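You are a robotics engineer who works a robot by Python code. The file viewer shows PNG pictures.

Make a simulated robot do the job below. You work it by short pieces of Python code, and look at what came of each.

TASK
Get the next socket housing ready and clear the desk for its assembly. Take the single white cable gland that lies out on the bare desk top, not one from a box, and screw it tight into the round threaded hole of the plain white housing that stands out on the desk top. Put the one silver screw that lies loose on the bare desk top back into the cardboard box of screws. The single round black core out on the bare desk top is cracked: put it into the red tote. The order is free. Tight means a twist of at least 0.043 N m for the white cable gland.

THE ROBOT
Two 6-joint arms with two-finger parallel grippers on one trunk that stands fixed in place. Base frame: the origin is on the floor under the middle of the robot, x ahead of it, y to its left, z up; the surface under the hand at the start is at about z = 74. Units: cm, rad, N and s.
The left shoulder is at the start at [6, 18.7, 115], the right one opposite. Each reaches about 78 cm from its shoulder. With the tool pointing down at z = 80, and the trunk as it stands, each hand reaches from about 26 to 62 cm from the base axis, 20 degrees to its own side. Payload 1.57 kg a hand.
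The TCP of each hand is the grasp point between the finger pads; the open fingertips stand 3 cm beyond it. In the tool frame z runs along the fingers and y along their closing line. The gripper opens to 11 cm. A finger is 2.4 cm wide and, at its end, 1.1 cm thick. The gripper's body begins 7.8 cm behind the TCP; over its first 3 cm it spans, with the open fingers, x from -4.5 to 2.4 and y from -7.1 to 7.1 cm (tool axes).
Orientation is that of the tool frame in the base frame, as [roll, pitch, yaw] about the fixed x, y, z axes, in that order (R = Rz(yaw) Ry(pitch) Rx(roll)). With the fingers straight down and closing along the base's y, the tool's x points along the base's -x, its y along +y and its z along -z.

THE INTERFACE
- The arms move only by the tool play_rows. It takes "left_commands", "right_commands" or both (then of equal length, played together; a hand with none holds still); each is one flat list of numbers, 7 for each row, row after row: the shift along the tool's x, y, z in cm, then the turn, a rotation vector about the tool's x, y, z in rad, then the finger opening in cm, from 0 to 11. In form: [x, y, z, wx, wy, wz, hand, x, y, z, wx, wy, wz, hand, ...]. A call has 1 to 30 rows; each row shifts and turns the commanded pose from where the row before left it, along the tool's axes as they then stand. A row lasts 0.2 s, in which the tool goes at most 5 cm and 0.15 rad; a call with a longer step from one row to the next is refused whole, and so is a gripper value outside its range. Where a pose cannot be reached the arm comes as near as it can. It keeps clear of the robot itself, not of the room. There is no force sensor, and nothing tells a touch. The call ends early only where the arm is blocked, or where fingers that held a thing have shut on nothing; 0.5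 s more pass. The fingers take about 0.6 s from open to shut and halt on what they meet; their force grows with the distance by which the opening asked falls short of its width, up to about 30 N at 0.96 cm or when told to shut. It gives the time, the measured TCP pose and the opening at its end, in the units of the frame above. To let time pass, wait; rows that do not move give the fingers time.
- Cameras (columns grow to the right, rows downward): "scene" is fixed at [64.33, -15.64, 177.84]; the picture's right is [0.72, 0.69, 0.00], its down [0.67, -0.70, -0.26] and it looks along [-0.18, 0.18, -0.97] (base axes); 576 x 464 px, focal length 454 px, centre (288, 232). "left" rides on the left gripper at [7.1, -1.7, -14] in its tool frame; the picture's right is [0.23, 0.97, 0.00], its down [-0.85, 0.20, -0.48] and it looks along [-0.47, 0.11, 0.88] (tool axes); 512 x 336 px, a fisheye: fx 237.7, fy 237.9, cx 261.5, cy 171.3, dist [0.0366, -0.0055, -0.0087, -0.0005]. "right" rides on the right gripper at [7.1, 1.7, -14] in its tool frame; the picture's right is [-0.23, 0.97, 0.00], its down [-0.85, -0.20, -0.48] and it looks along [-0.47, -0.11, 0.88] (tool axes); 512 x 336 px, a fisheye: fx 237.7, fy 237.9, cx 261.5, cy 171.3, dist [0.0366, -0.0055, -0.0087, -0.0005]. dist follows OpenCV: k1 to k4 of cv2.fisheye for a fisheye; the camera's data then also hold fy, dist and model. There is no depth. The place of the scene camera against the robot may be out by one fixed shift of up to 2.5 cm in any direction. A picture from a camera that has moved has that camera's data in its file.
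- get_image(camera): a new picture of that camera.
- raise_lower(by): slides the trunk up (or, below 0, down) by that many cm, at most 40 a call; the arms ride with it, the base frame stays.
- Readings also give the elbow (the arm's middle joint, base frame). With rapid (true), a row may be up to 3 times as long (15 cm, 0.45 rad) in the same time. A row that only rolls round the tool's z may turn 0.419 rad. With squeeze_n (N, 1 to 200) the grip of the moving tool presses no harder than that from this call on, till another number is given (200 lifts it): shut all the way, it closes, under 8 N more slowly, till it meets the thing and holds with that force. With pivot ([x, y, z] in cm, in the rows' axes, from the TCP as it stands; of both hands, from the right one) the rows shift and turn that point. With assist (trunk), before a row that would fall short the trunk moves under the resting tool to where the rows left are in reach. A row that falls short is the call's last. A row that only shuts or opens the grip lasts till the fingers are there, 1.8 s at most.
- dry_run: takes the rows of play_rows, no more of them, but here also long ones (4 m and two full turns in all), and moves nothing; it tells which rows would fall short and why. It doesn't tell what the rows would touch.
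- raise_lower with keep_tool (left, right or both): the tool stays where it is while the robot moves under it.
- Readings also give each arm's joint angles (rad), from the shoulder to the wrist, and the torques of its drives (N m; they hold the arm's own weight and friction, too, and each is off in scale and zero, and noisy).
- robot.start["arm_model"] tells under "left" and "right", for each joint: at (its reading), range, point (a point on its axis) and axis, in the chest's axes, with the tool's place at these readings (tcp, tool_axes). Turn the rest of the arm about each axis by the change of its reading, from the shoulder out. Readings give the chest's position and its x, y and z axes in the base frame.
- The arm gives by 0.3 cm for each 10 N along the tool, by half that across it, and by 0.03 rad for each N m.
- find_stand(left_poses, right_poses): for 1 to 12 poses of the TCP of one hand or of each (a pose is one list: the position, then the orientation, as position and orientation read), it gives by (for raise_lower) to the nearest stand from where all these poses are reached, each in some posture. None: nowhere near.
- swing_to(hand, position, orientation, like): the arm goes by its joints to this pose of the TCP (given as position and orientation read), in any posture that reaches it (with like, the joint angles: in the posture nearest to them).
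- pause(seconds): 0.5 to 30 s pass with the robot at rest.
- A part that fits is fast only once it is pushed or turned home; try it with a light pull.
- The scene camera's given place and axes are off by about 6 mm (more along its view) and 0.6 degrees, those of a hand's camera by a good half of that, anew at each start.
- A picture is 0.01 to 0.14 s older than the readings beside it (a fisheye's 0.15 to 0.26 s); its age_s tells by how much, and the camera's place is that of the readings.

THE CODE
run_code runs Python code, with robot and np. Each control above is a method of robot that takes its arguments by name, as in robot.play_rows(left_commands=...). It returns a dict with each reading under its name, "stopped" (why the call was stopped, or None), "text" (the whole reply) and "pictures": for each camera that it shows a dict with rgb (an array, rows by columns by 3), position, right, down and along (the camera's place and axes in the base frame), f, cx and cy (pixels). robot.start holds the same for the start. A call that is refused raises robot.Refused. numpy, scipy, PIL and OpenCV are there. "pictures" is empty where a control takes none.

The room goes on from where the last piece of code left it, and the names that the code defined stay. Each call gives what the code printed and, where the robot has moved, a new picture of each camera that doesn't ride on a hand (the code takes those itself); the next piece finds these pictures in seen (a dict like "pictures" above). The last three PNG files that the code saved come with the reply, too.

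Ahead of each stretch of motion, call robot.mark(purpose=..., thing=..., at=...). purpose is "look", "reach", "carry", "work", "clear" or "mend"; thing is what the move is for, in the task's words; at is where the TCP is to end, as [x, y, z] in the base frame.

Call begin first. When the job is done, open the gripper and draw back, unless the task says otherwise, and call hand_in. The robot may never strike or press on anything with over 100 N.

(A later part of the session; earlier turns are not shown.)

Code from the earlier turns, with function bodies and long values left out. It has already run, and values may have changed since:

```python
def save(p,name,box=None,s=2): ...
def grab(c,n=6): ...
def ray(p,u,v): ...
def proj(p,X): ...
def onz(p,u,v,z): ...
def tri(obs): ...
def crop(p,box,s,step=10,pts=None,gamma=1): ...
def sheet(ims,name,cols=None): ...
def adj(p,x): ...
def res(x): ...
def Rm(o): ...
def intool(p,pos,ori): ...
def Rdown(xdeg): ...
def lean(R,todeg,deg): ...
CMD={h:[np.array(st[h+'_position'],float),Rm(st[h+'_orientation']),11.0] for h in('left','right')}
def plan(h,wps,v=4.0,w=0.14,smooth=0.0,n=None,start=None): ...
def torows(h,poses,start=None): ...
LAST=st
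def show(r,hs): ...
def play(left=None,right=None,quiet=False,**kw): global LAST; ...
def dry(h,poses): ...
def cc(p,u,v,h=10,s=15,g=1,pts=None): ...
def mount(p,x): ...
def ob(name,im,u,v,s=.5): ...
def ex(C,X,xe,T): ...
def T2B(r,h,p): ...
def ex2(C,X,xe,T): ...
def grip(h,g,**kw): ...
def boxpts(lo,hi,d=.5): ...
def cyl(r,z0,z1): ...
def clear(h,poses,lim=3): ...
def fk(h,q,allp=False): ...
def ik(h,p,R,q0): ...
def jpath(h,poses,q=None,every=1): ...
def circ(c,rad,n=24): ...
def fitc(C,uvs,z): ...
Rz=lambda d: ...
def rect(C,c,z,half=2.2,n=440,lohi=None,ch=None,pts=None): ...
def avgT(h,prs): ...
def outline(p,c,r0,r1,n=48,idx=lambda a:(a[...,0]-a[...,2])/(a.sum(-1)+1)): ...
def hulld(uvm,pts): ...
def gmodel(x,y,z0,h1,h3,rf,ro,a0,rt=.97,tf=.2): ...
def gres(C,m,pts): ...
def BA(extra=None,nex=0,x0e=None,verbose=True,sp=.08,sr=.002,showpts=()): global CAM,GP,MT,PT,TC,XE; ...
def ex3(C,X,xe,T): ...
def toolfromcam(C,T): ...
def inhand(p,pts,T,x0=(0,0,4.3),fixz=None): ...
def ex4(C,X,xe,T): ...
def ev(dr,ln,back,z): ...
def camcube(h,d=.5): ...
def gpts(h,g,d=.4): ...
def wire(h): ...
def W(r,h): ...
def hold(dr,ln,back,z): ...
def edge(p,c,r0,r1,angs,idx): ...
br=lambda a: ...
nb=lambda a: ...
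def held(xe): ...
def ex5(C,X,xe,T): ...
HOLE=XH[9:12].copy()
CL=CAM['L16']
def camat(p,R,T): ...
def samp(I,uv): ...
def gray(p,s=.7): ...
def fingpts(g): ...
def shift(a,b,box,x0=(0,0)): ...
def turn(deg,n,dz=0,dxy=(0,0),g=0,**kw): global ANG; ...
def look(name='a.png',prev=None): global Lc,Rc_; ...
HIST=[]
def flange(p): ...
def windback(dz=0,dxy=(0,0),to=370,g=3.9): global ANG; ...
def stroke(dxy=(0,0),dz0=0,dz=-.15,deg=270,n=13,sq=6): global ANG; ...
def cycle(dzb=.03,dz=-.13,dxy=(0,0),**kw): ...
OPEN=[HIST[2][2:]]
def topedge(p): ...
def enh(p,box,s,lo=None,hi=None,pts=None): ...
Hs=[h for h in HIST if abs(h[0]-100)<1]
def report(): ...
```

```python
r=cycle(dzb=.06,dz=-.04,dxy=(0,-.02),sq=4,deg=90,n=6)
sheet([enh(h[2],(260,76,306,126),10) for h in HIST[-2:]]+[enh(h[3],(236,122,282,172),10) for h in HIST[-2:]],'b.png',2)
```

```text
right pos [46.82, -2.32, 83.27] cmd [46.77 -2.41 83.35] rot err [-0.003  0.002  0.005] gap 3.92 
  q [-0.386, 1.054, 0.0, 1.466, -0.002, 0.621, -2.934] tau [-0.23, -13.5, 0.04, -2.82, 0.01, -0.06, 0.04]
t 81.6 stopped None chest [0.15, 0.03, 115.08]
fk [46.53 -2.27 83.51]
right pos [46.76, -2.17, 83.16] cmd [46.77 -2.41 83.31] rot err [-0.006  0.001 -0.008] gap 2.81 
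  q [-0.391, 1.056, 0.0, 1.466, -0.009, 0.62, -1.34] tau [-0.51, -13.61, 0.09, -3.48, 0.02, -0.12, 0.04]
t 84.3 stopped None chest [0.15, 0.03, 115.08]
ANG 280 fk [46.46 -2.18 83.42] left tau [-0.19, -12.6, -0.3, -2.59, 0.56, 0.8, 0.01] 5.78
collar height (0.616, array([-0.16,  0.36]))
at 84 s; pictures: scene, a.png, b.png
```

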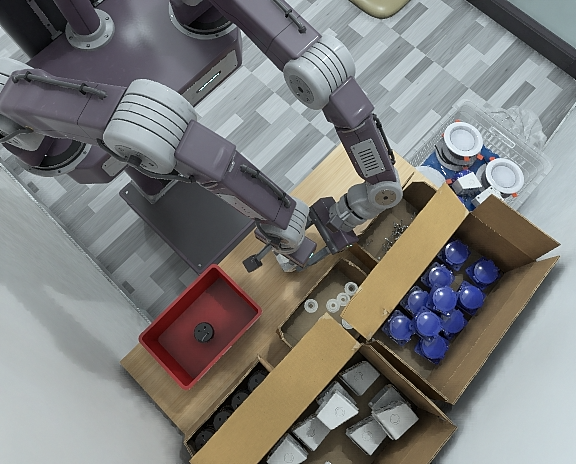

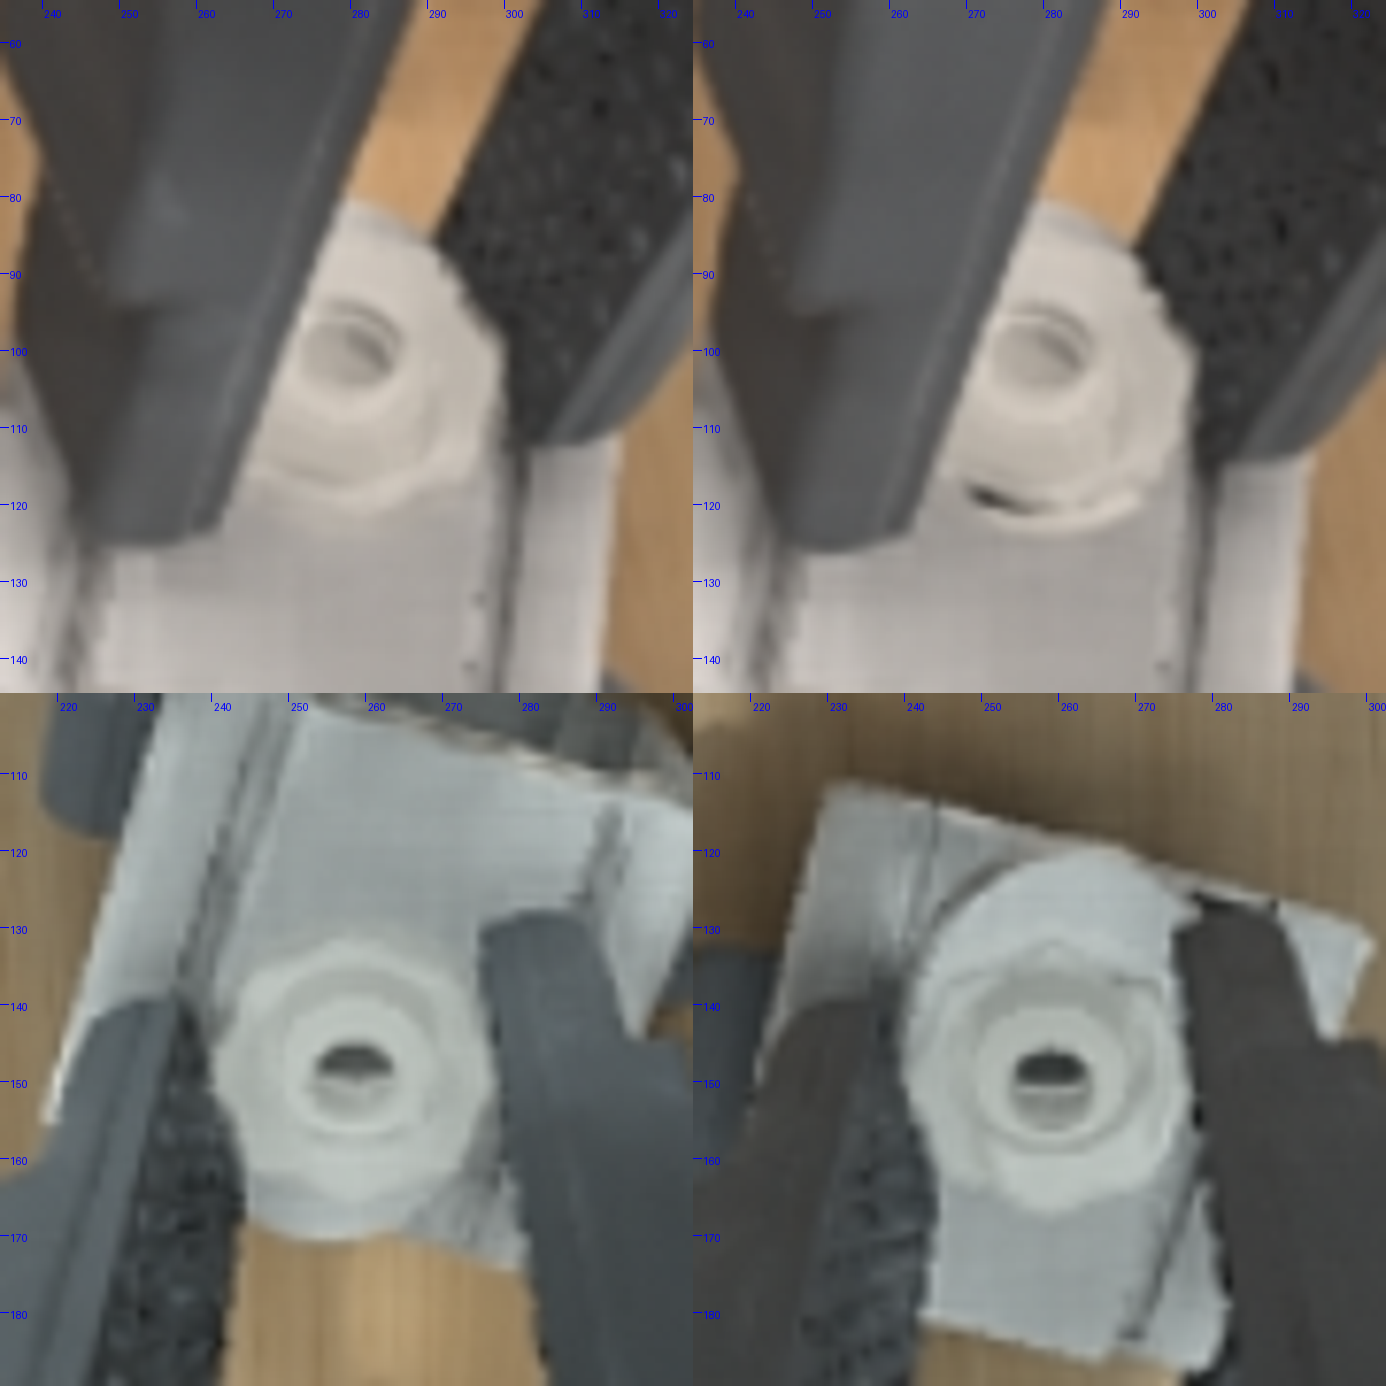

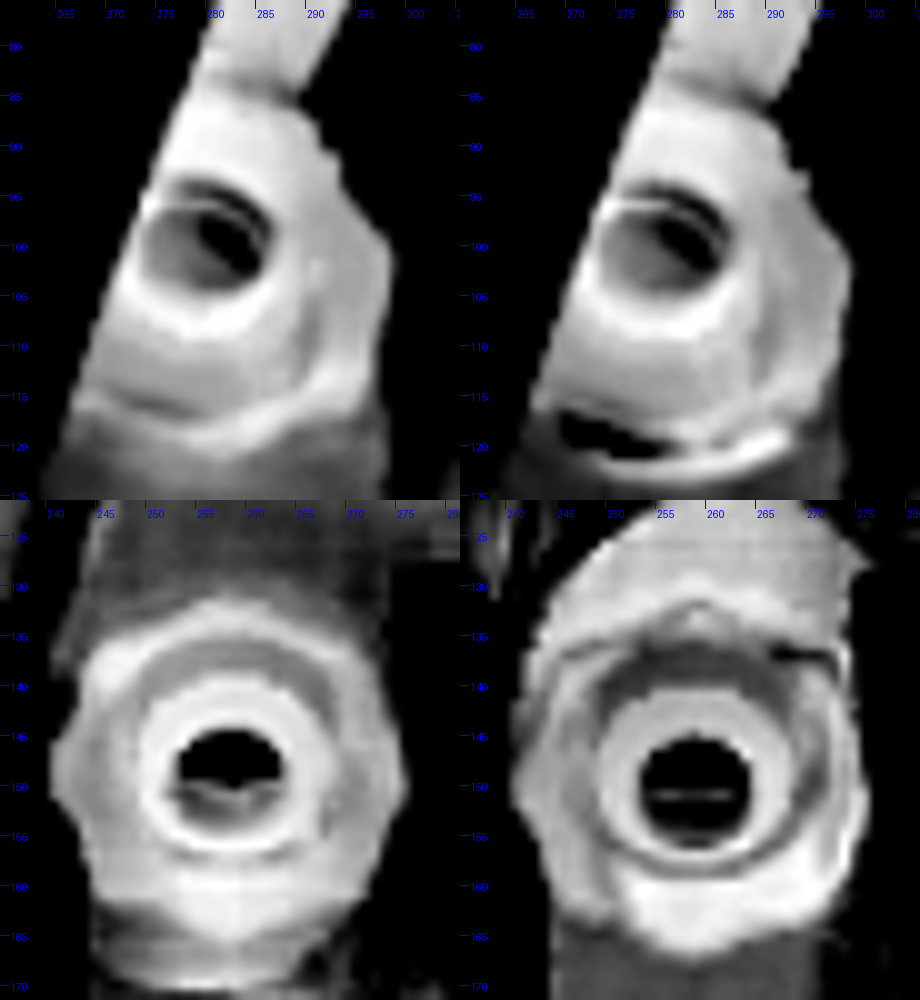

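```python
r=turn(100,6,dz=-.03,rapid=True); look()
sheet([enh(h[2],(254,76,304,126),9) for h in HIST[-2:]]+[enh(h[3],(234,122,284,172),9) for h in HIST[-2:]],'b.png',2)
print([proj(CL,circ(HOLE+(0,0,h),1.51,64))[:,1].max().round(1) for h in(0,.1,.2,.6)])
```

```text
right pos [46.74, -2.16, 83.38] cmd [46.77 -2.41 83.28] rot err [ 0.003  0.002 -0.008] gap 2.82 
  q [-0.386, 1.054, 0.0, 1.468, 0.002, 0.618, 0.391] tau [0.71, -12.4, 0.05, -3.11, -0.07, -0.07, 0.05]
t 86.0 stopped None chest [0.13, 0.02, 115.08]
ANG 180 fk [46.5  -2.24 83.48] left tau [0.17, -11.74, -0.32, -2.54, 0.32, 1.01, -0.02] 5.78
[np.float64(124.7), np.float64(124.0), np.float64(123.2), np.float64(120.2)]
at 86 s; pictures: scene, a.png, b.png
```

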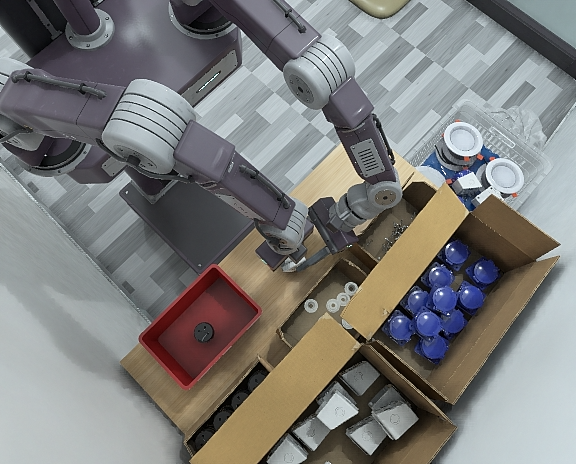

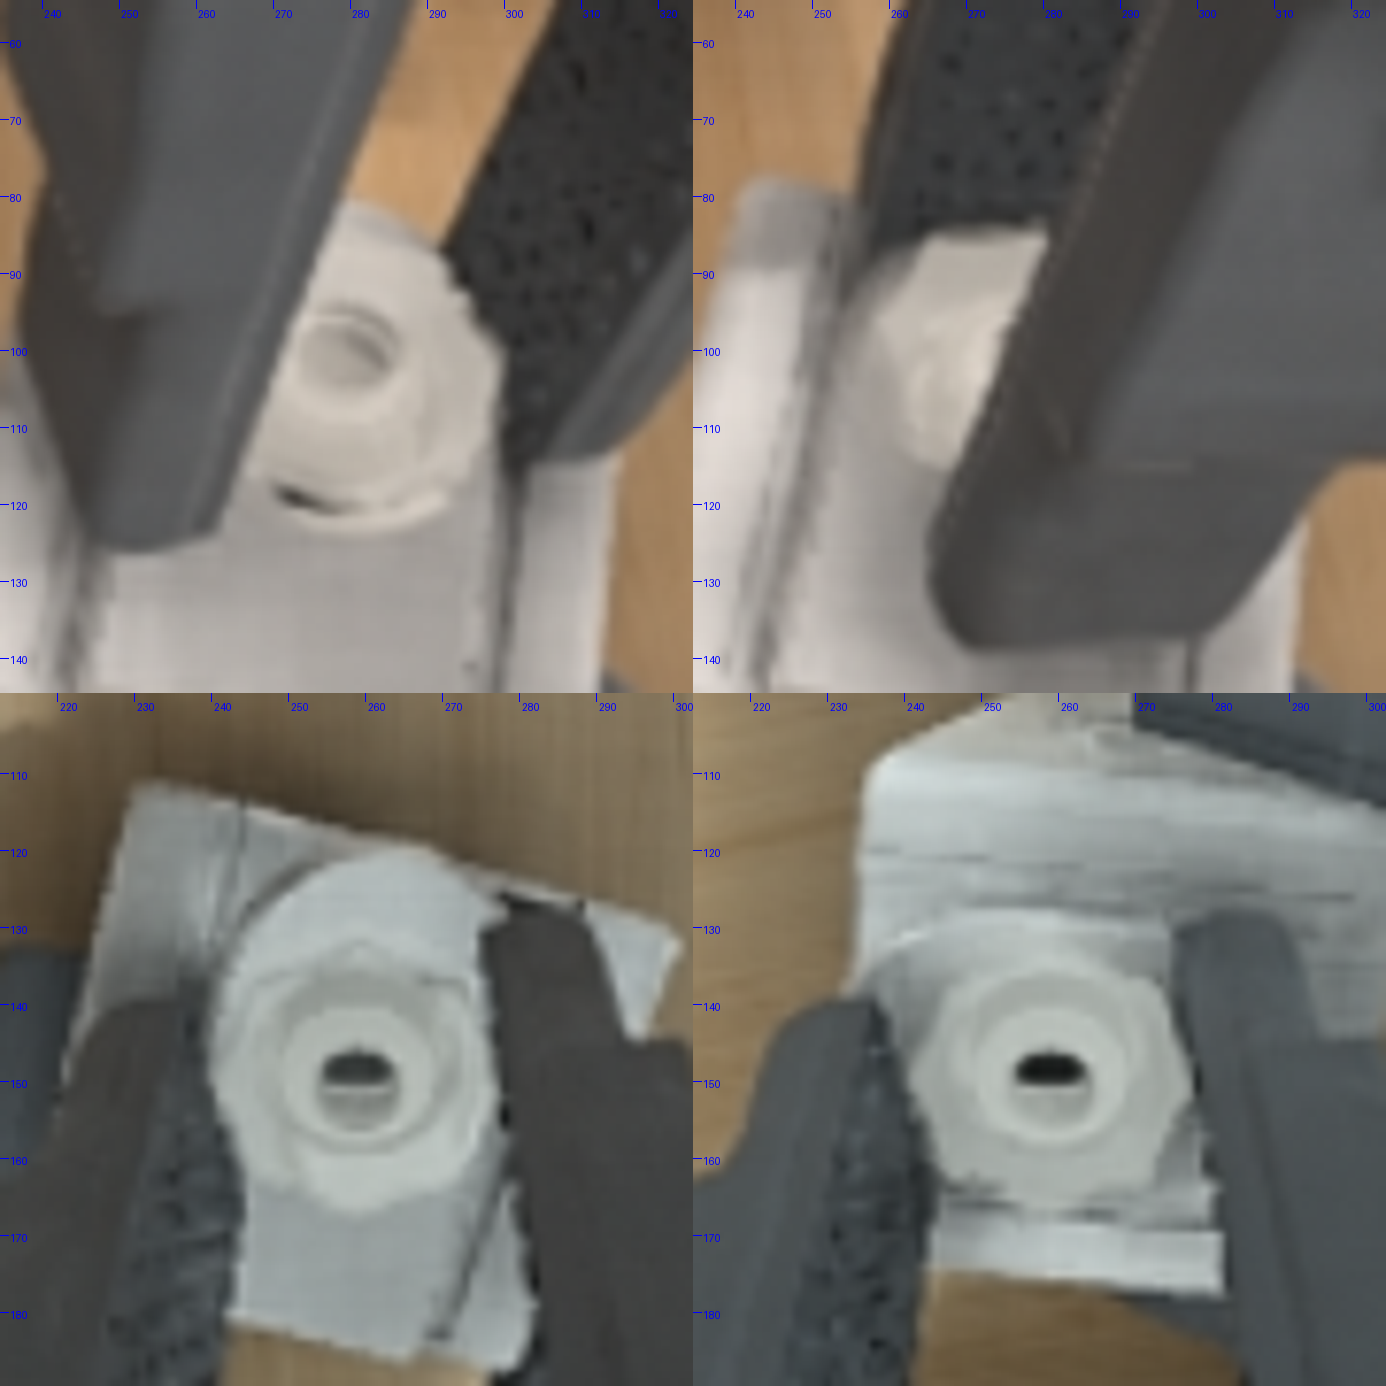

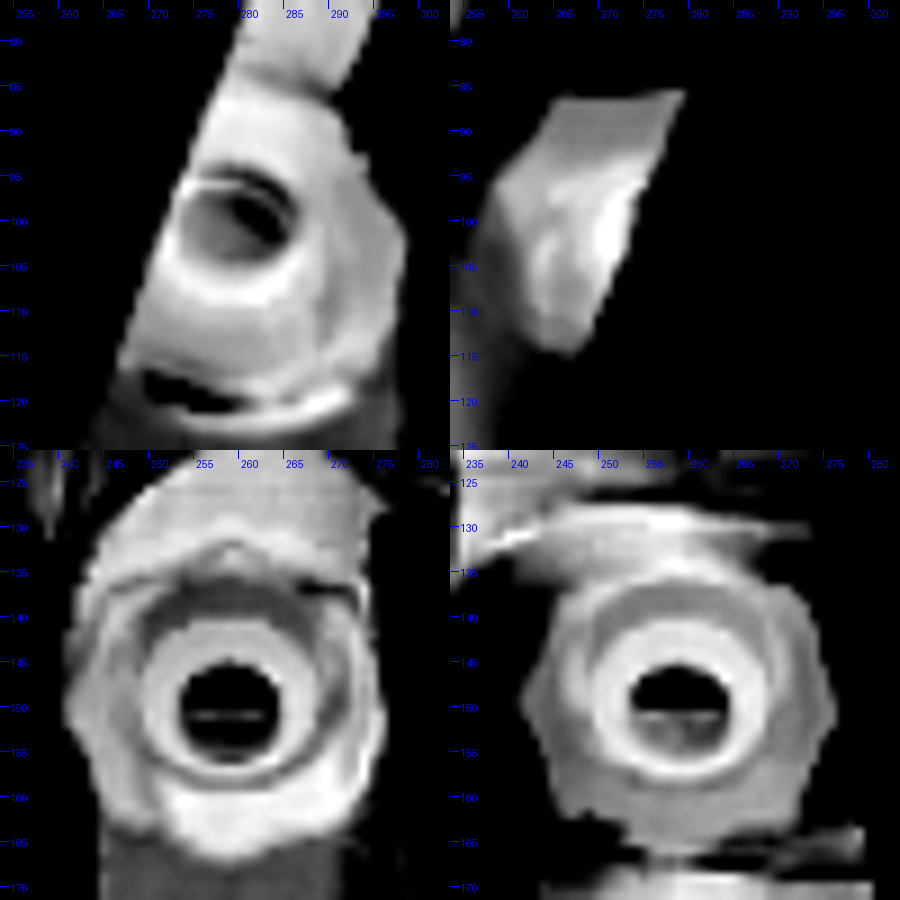

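```python
r=turn(80,5,dz=-.02,rapid=True); look(); report()
```

```text
right pos [46.71, -2.12, 83.33] cmd [46.77 -2.41 83.26] rot err [-0.006 -0.    -0.002] gap 2.9 
  q [-0.389, 1.054, 0.0, 1.47, -0.009, 0.616, 1.796] tau [-0.62, -12.99, -0.06, -2.57, 0.01, -0.02, 0.05]
t 87.3 stopped None chest [0.13, 0.02, 115.08]
ANG 100 fk [46.47 -2.27 83.44] left tau [-0.12, -12.42, -0.26, -2.94, 0.5, 0.77, 0.04] 5.78
[array([-0.41,  0.72]), array([-0.29,  0.95]), array([-0.41,  0.77]), array([-0.66,  0.72]), array([-0.14,  0.3 ])]
at 87 s; pictures: scene, a.png, b.png
```

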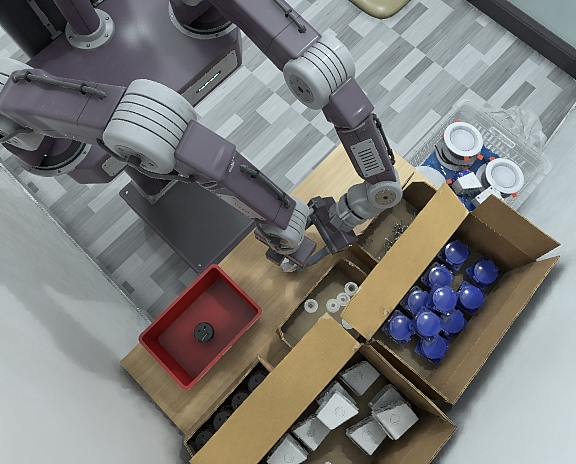

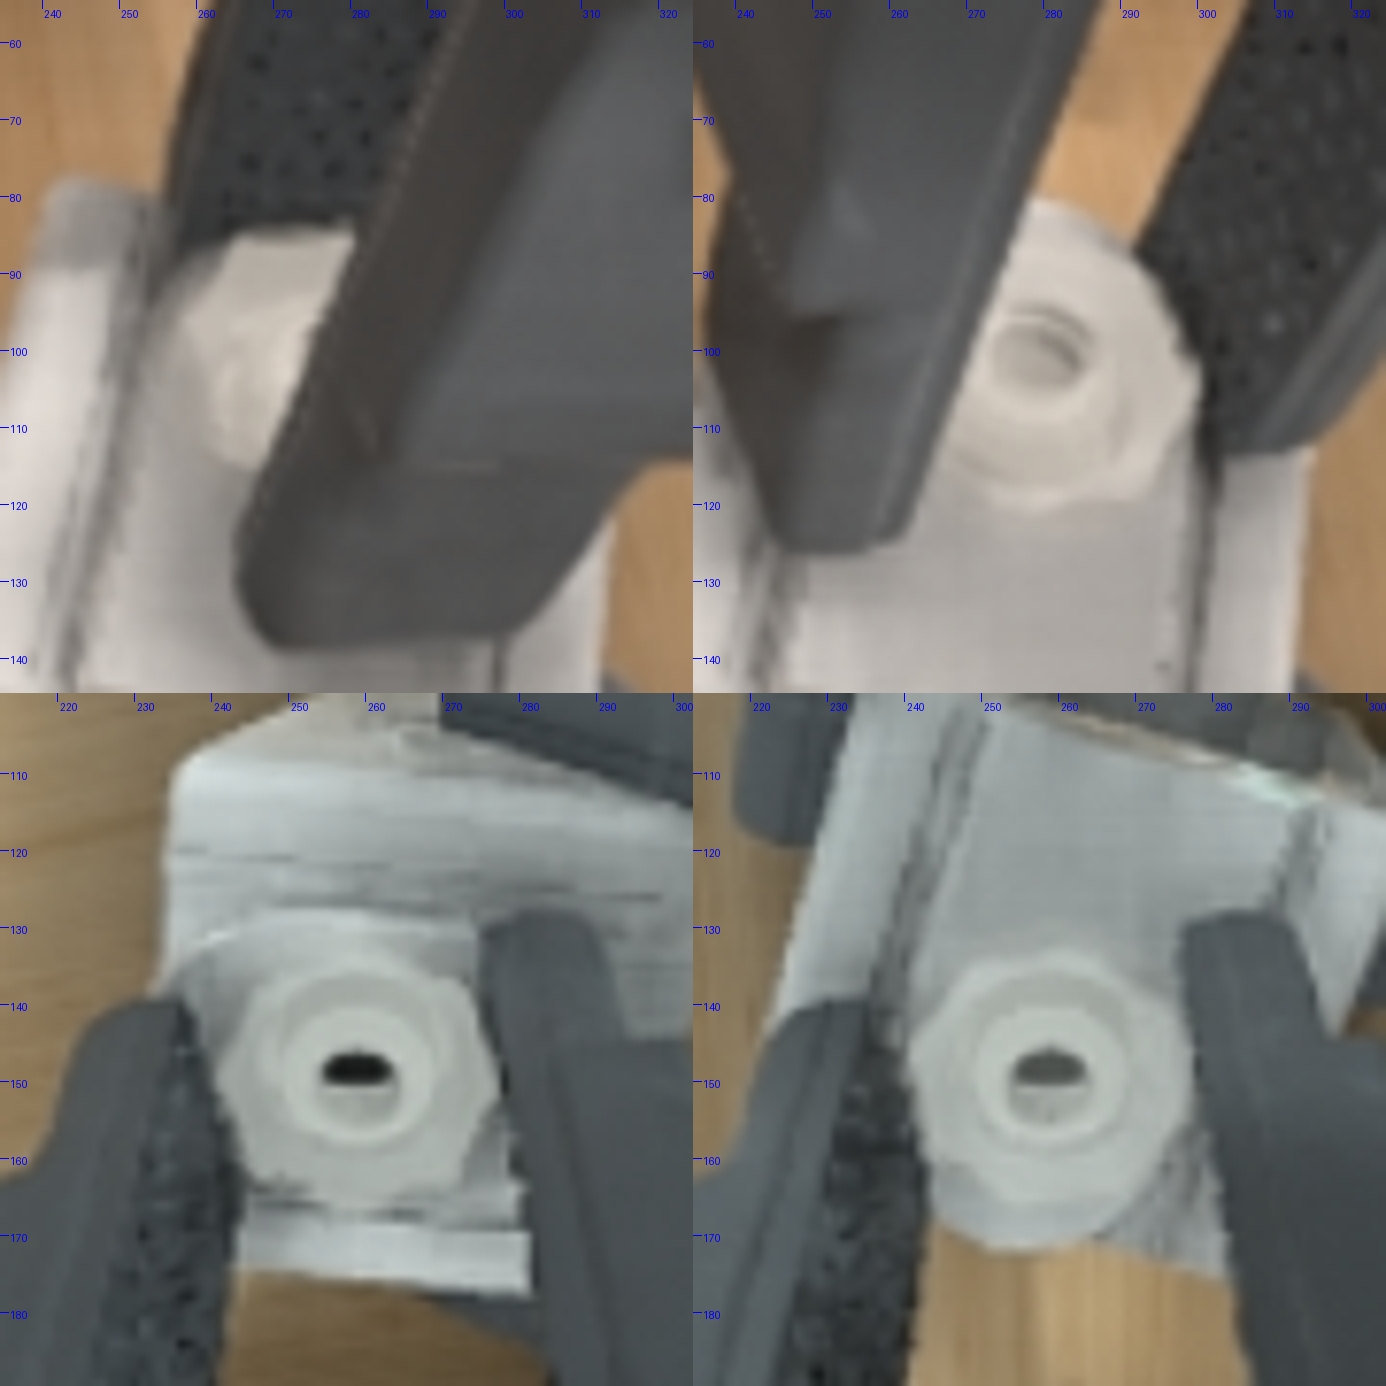

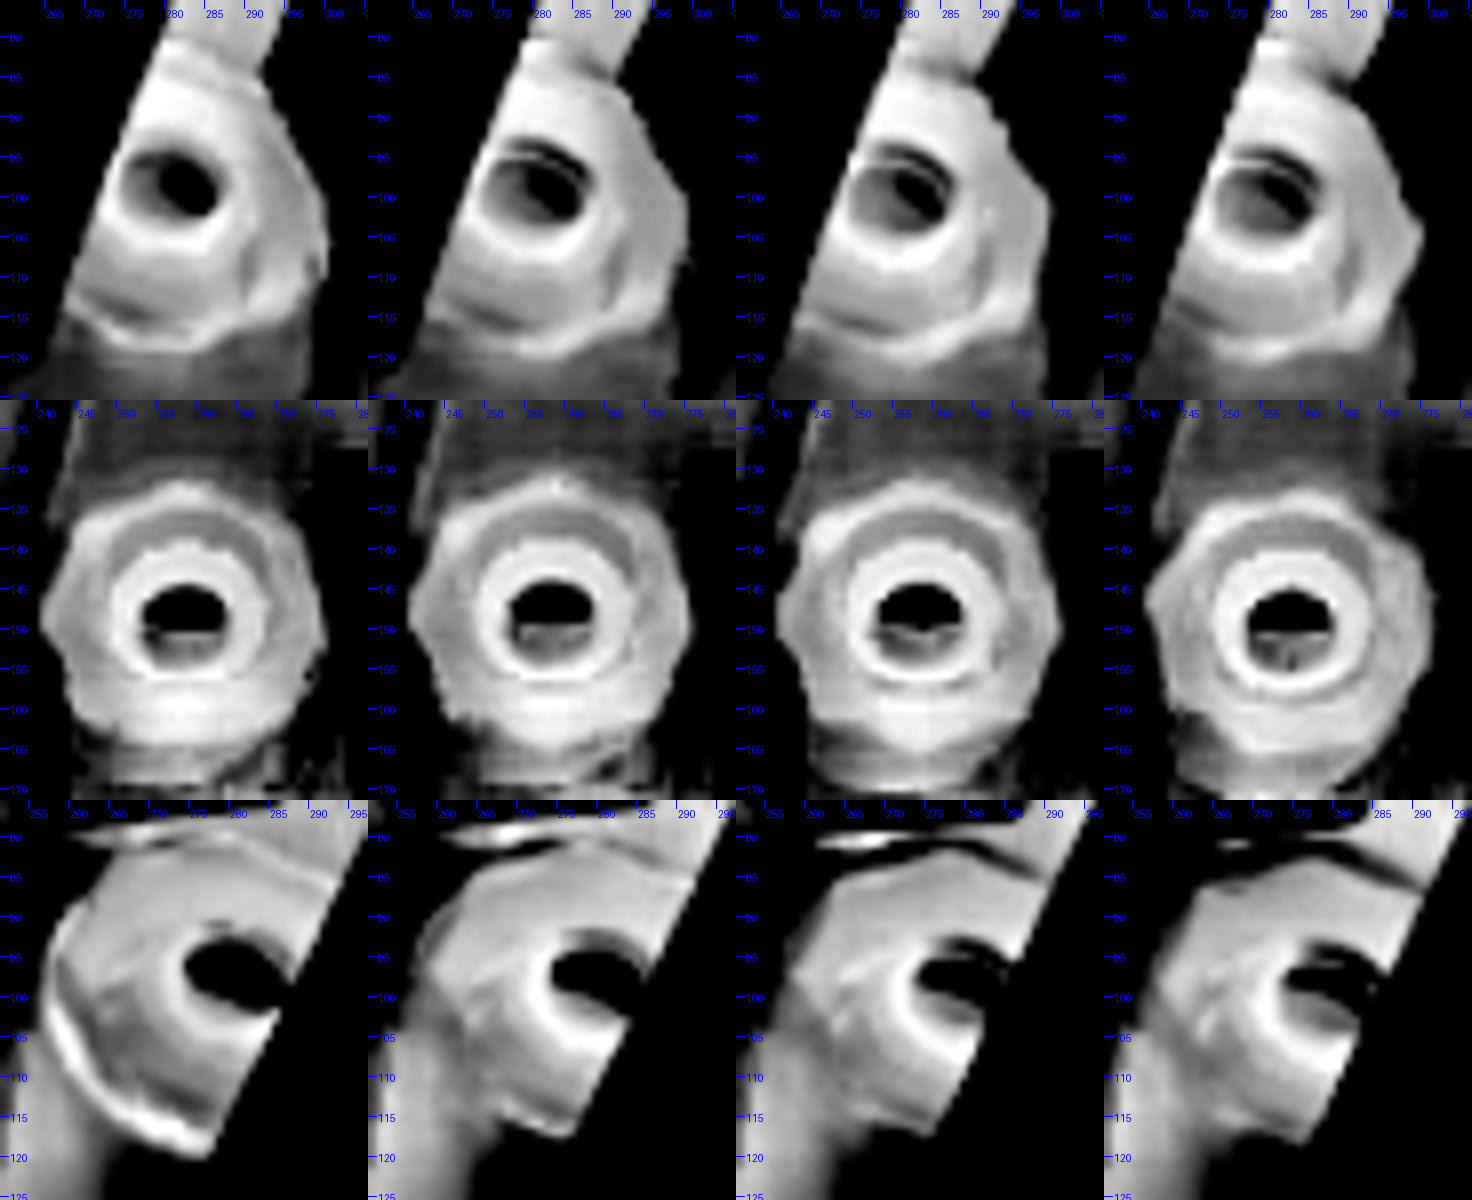

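```python
robot.mark(purpose='work',thing='white cable gland (final tightening)',at=CMD['right'][0].round(2).tolist())
windback(dz=.03,to=136); Lo,Ro=grab('left'),grab('right'); tau0=LAST['right_joint torques'][6]
p0=CMD['right'][0]
ps=[[p0,Rdown(136),0]]+[[p0,Rdown(136-4*(i+1)),0] for i in range(3)]
r=play(right=ps,squeeze_n=6); ANG=124
taus=[r['right_joint torques'][6]]
look(prev=(Lo,Ro))
for i in range(2): taus.append(robot.pause(seconds=.5)['right_joint torques'][6])
print('free',tau0,'twisting',taus)
sheet([enh(Ro,(234,122,284,172),11),enh(Rc_,(234,122,284,172),11)],'b.png')
```

```text
right pos [46.66, -2.06, 83.36] cmd [46.77 -2.41 83.28] rot err [-0.007 -0.     0.   ] gap 3.87 
  q [-0.391, 1.052, 0.0, 1.473, -0.01, 0.614, 1.168] tau [0.07, -13.71, -0.06, -2.99, -0.01, -0.09, -0.03]
t 88.6 stopped None chest [0.15, 0.04, 115.08]
fk [46.43 -2.21 83.48]
right pos [46.67, -2.05, 83.31] cmd [46.77 -2.41 83.28] rot err [-0.003  0.002  0.004] gap 2.87 
  q [-0.389, 1.056, 0.0, 1.464, -0.005, 0.621, 1.368] tau [-0.43, -12.17, 0.03, -2.83, 0.12, -0.02, 0.09]
t 90.5 stopped None chest [0.13, 0.04, 115.08]
free -0.03 twisting [0.09, 0.01, 0.03]
at 92 s; pictures: scene, a.png, b.png
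```

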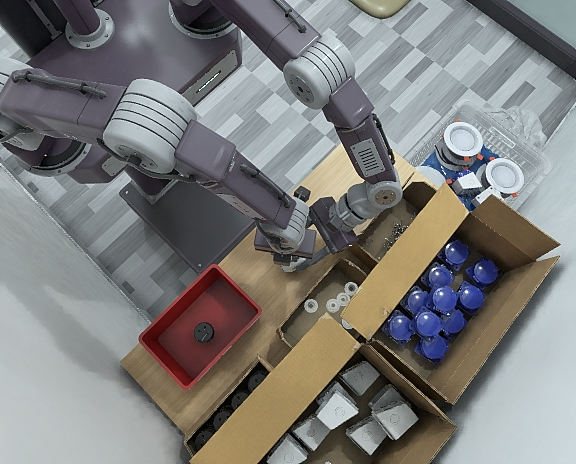

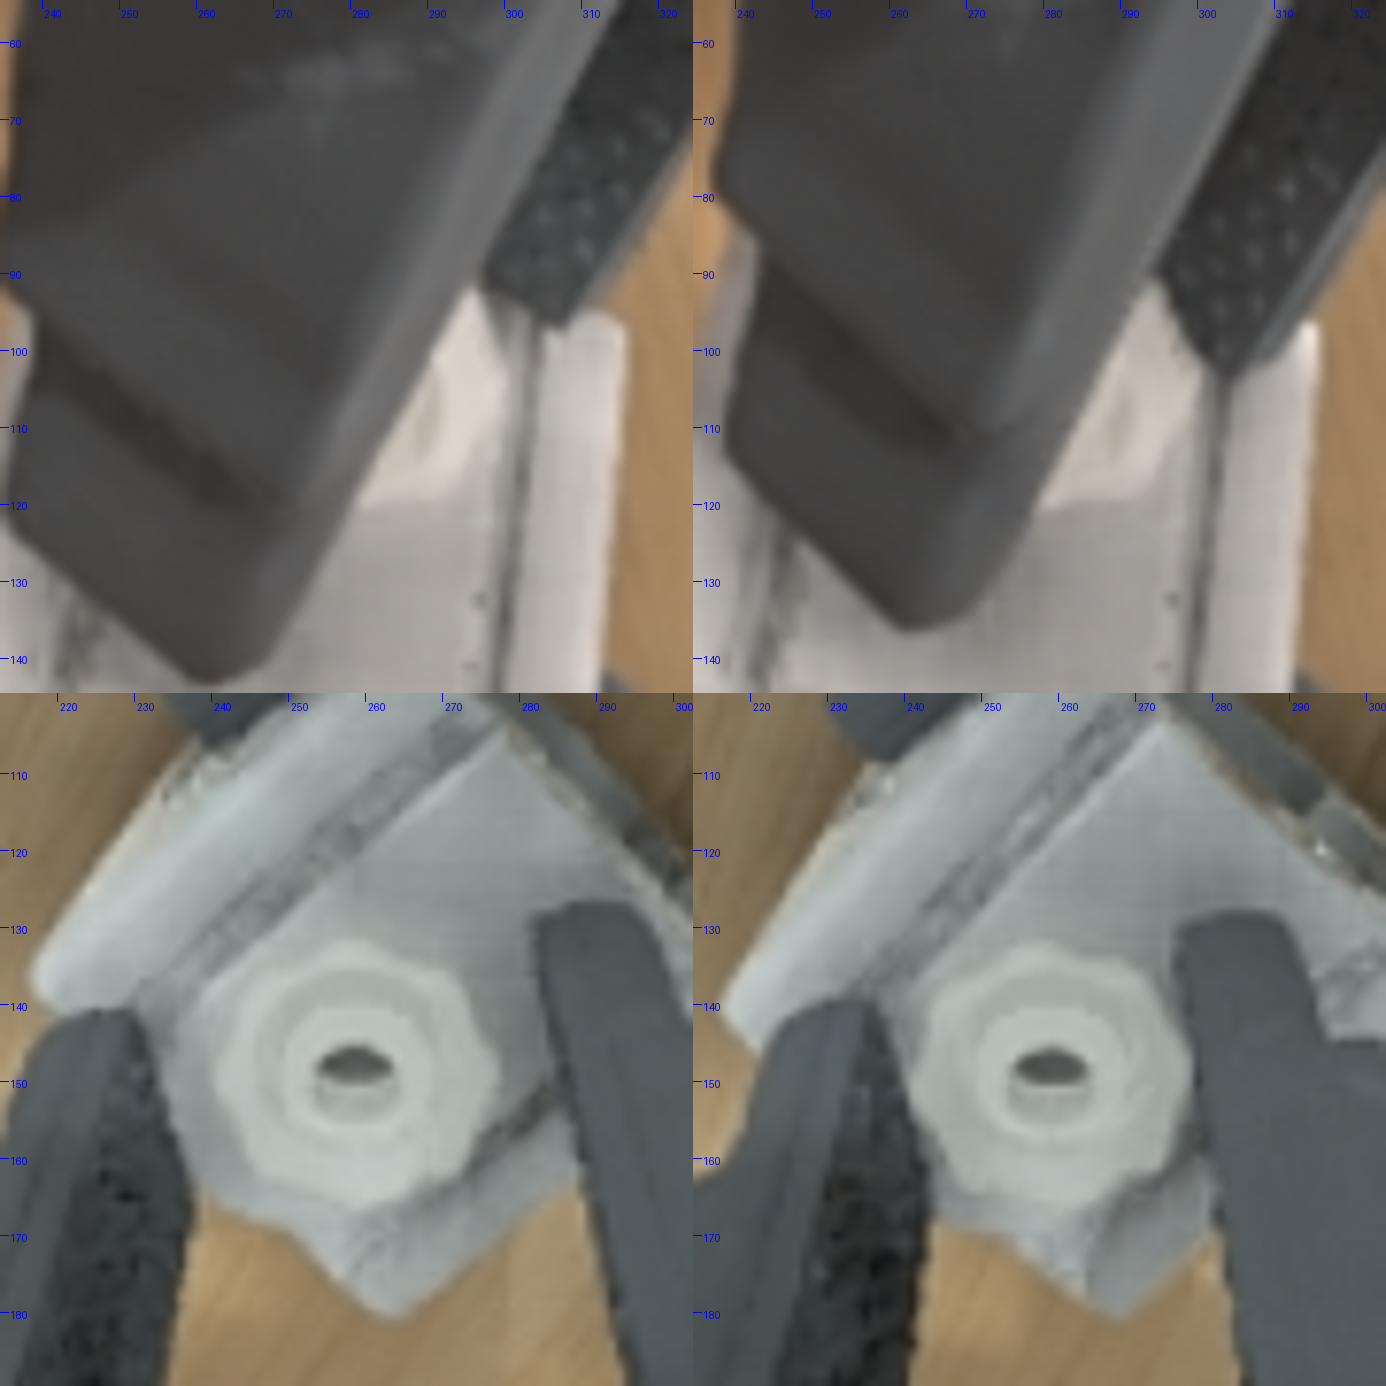

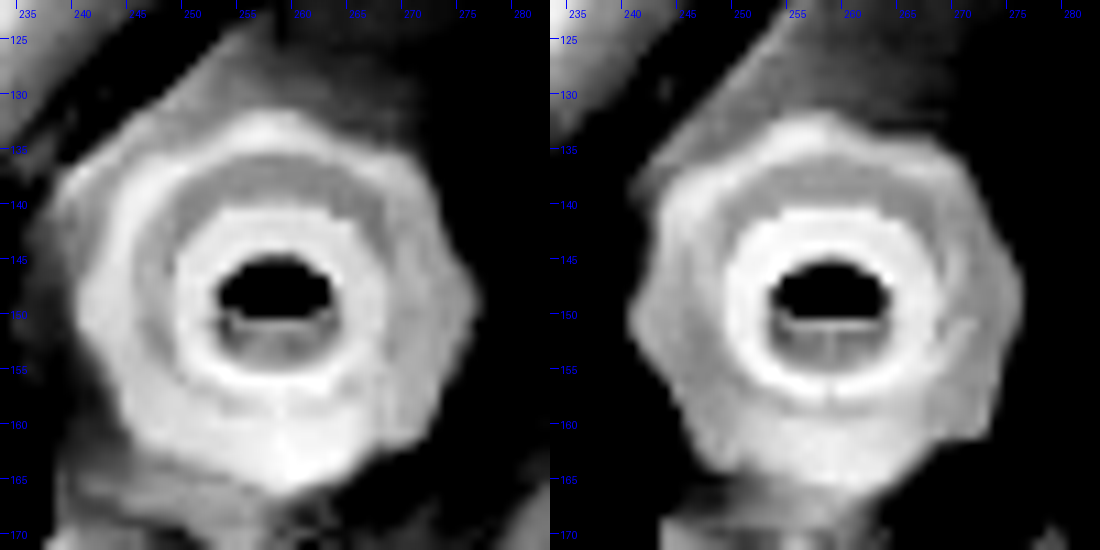

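```python
Lo2,Ro2=Lc,Rc_
ps=[[p0,Rdown(124),0]]+[[p0,Rdown(124-3.5*(i+1)),0] for i in range(3)]
r=play(right=ps,squeeze_n=14); ANG=113.5
taus=[r['right_joint torques'][6]]
look()
for i in range(2): taus.append(robot.pause(seconds=.5)['right_joint torques'][6])
print('twisting',taus,'left',r['left_joint torques'],r['left_finger_gap'])
def top(p,ang): 
    C=camat(np.array([0,0,83.3]),Rdown(ang),TC['r']); C['rgb']=p['rgb']; return rect(C,(0,0),80.75,n=460,ch=0)
sheet([enh(x,(234,122,284,172),9.2) for x in(Ro,Ro2,Rc_)]+[top(Ro,136),top(Ro2,124.5),top(Rc_,114)]+[enh(x,(262,80,312,130),9.2) for x in(Lo,Lo2,Lc)],'b.png',3)
```

```text
right pos [46.64, -2.08, 83.33] cmd [46.77 -2.41 83.28] rot err [-0.     0.001  0.002] gap 2.81 
  q [-0.387, 1.052, 0.0, 1.473, -0.002, 0.614, 1.548] tau [-0.35, -12.95, 0.09, -3.14, 0.39, 0.2, 0.22]
t 92.8 stopped None chest [0.15, 0.03, 115.08]
twisting [0.22, 0.2, 0.19] left [-0.17, -13.12, -0.25, -3.0, 0.85, 0.58, 0.13] 5.78
at 94 s; pictures: scene, a.png, b.png
```

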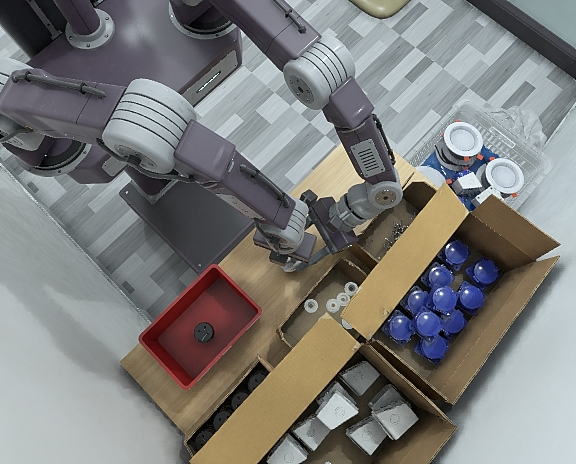

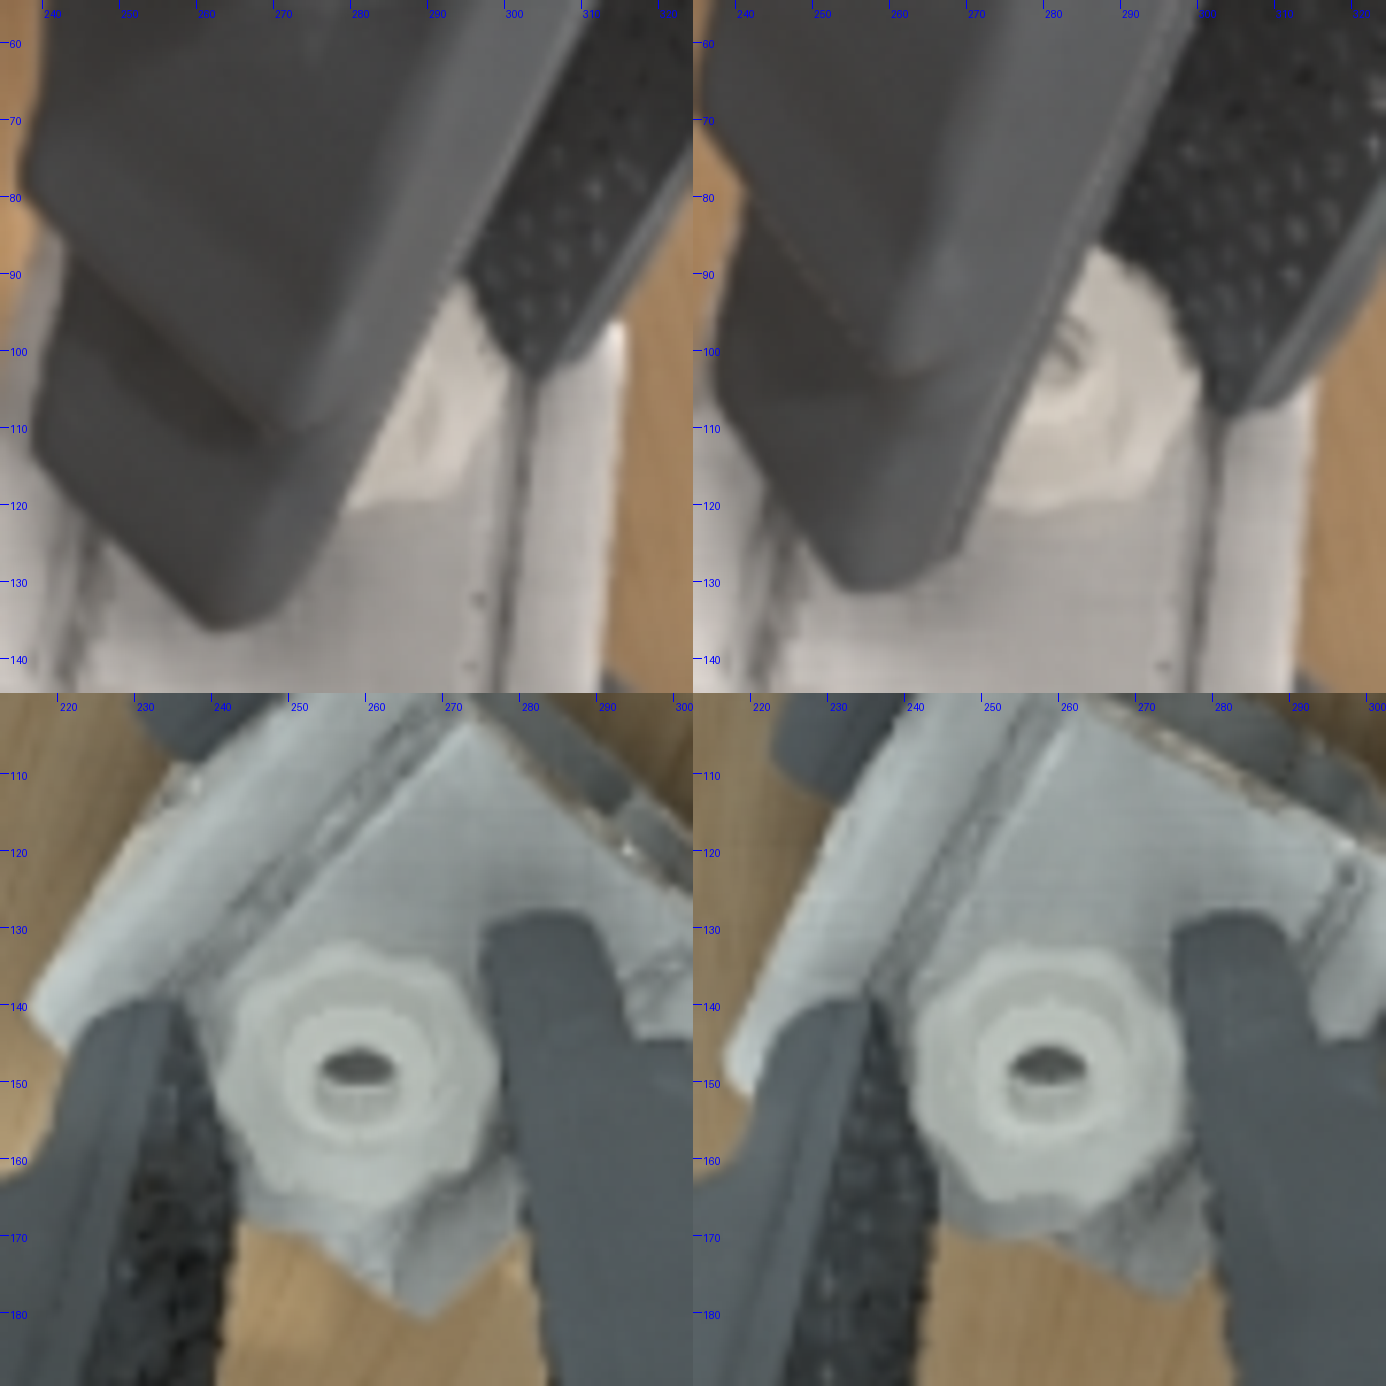

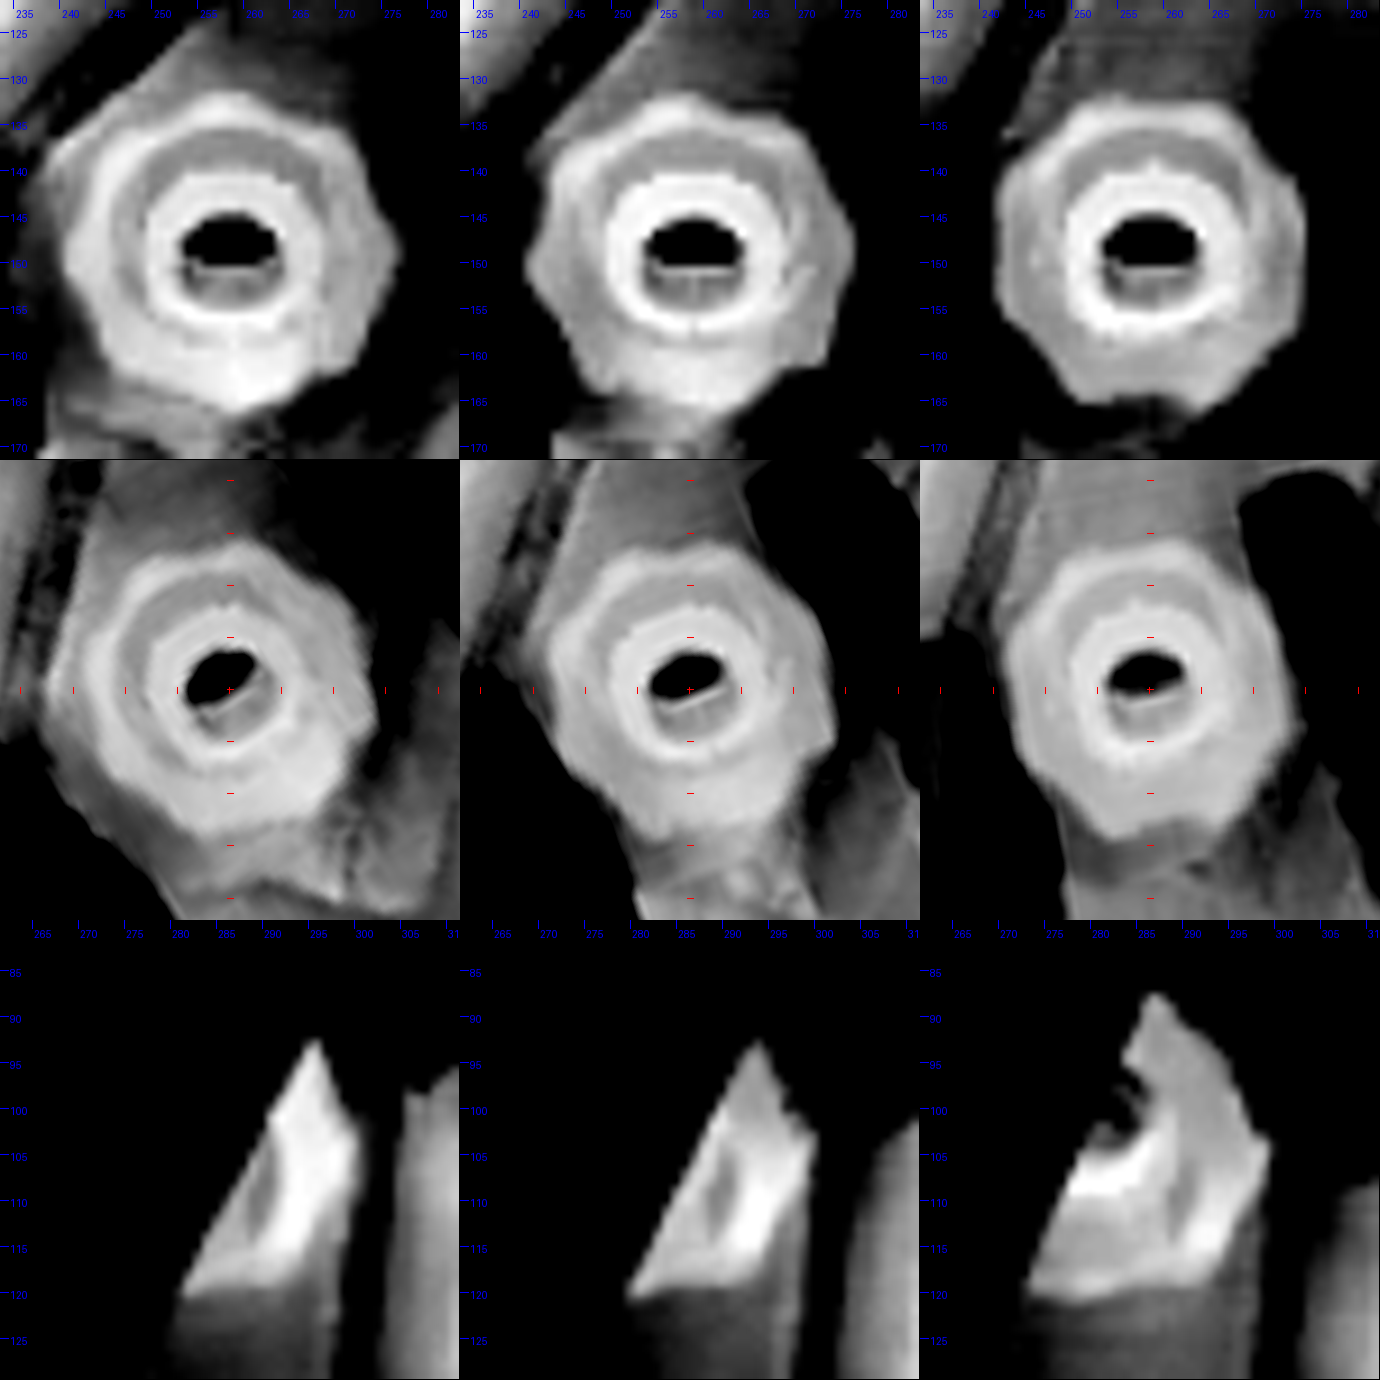

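```python
robot.mark(purpose='work',thing='white cable gland (light pull to check it)',at=(p0+(0,0,.22)).round(2).tolist())
La=Lc
r=play(right=[[p0+(0,0,.11),Rdown(113.8),0],[p0+(0,0,.22),Rdown(114.2),0]]); show(r,['left']); ANG=114.2
look(); print('gland',shift(La,Lc,(280,102,298,124)),'housing',shift(La,Lc,(222,140,300,165)))
```

```text
right pos [46.62, -2.07, 83.33] cmd [46.77 -2.41 83.5 ] rot err [-0.003  0.    -0.006] gap 2.81 
  q [-0.389, 1.051, 0.0, 1.471, -0.003, 0.62, 1.546] tau [-1.02, -14.43, 0.14, -3.08, 0.17, 0.51, 0.07]
t 94.4 stopped None chest [0.15, 0.03, 115.08]
left pos [47.84, 1.2, 78.73] cmd [47.81  1.25 78.6 ] rot err [-0.003  0.005  0.   ] gap 5.78 
  q [-0.01, 1.527, 0.0, 0.942, 0.874, 1.161, 0.714] tau [0.33, -12.18, -0.29, -3.02, 0.57, -0.2, 0.07]
t 94.4 stopped None chest [0.15, 0.03, 115.08]
gland [0.08 0.01] housing [-0.09 -0.19]
at 94 s; pictures: scene, a.png
```

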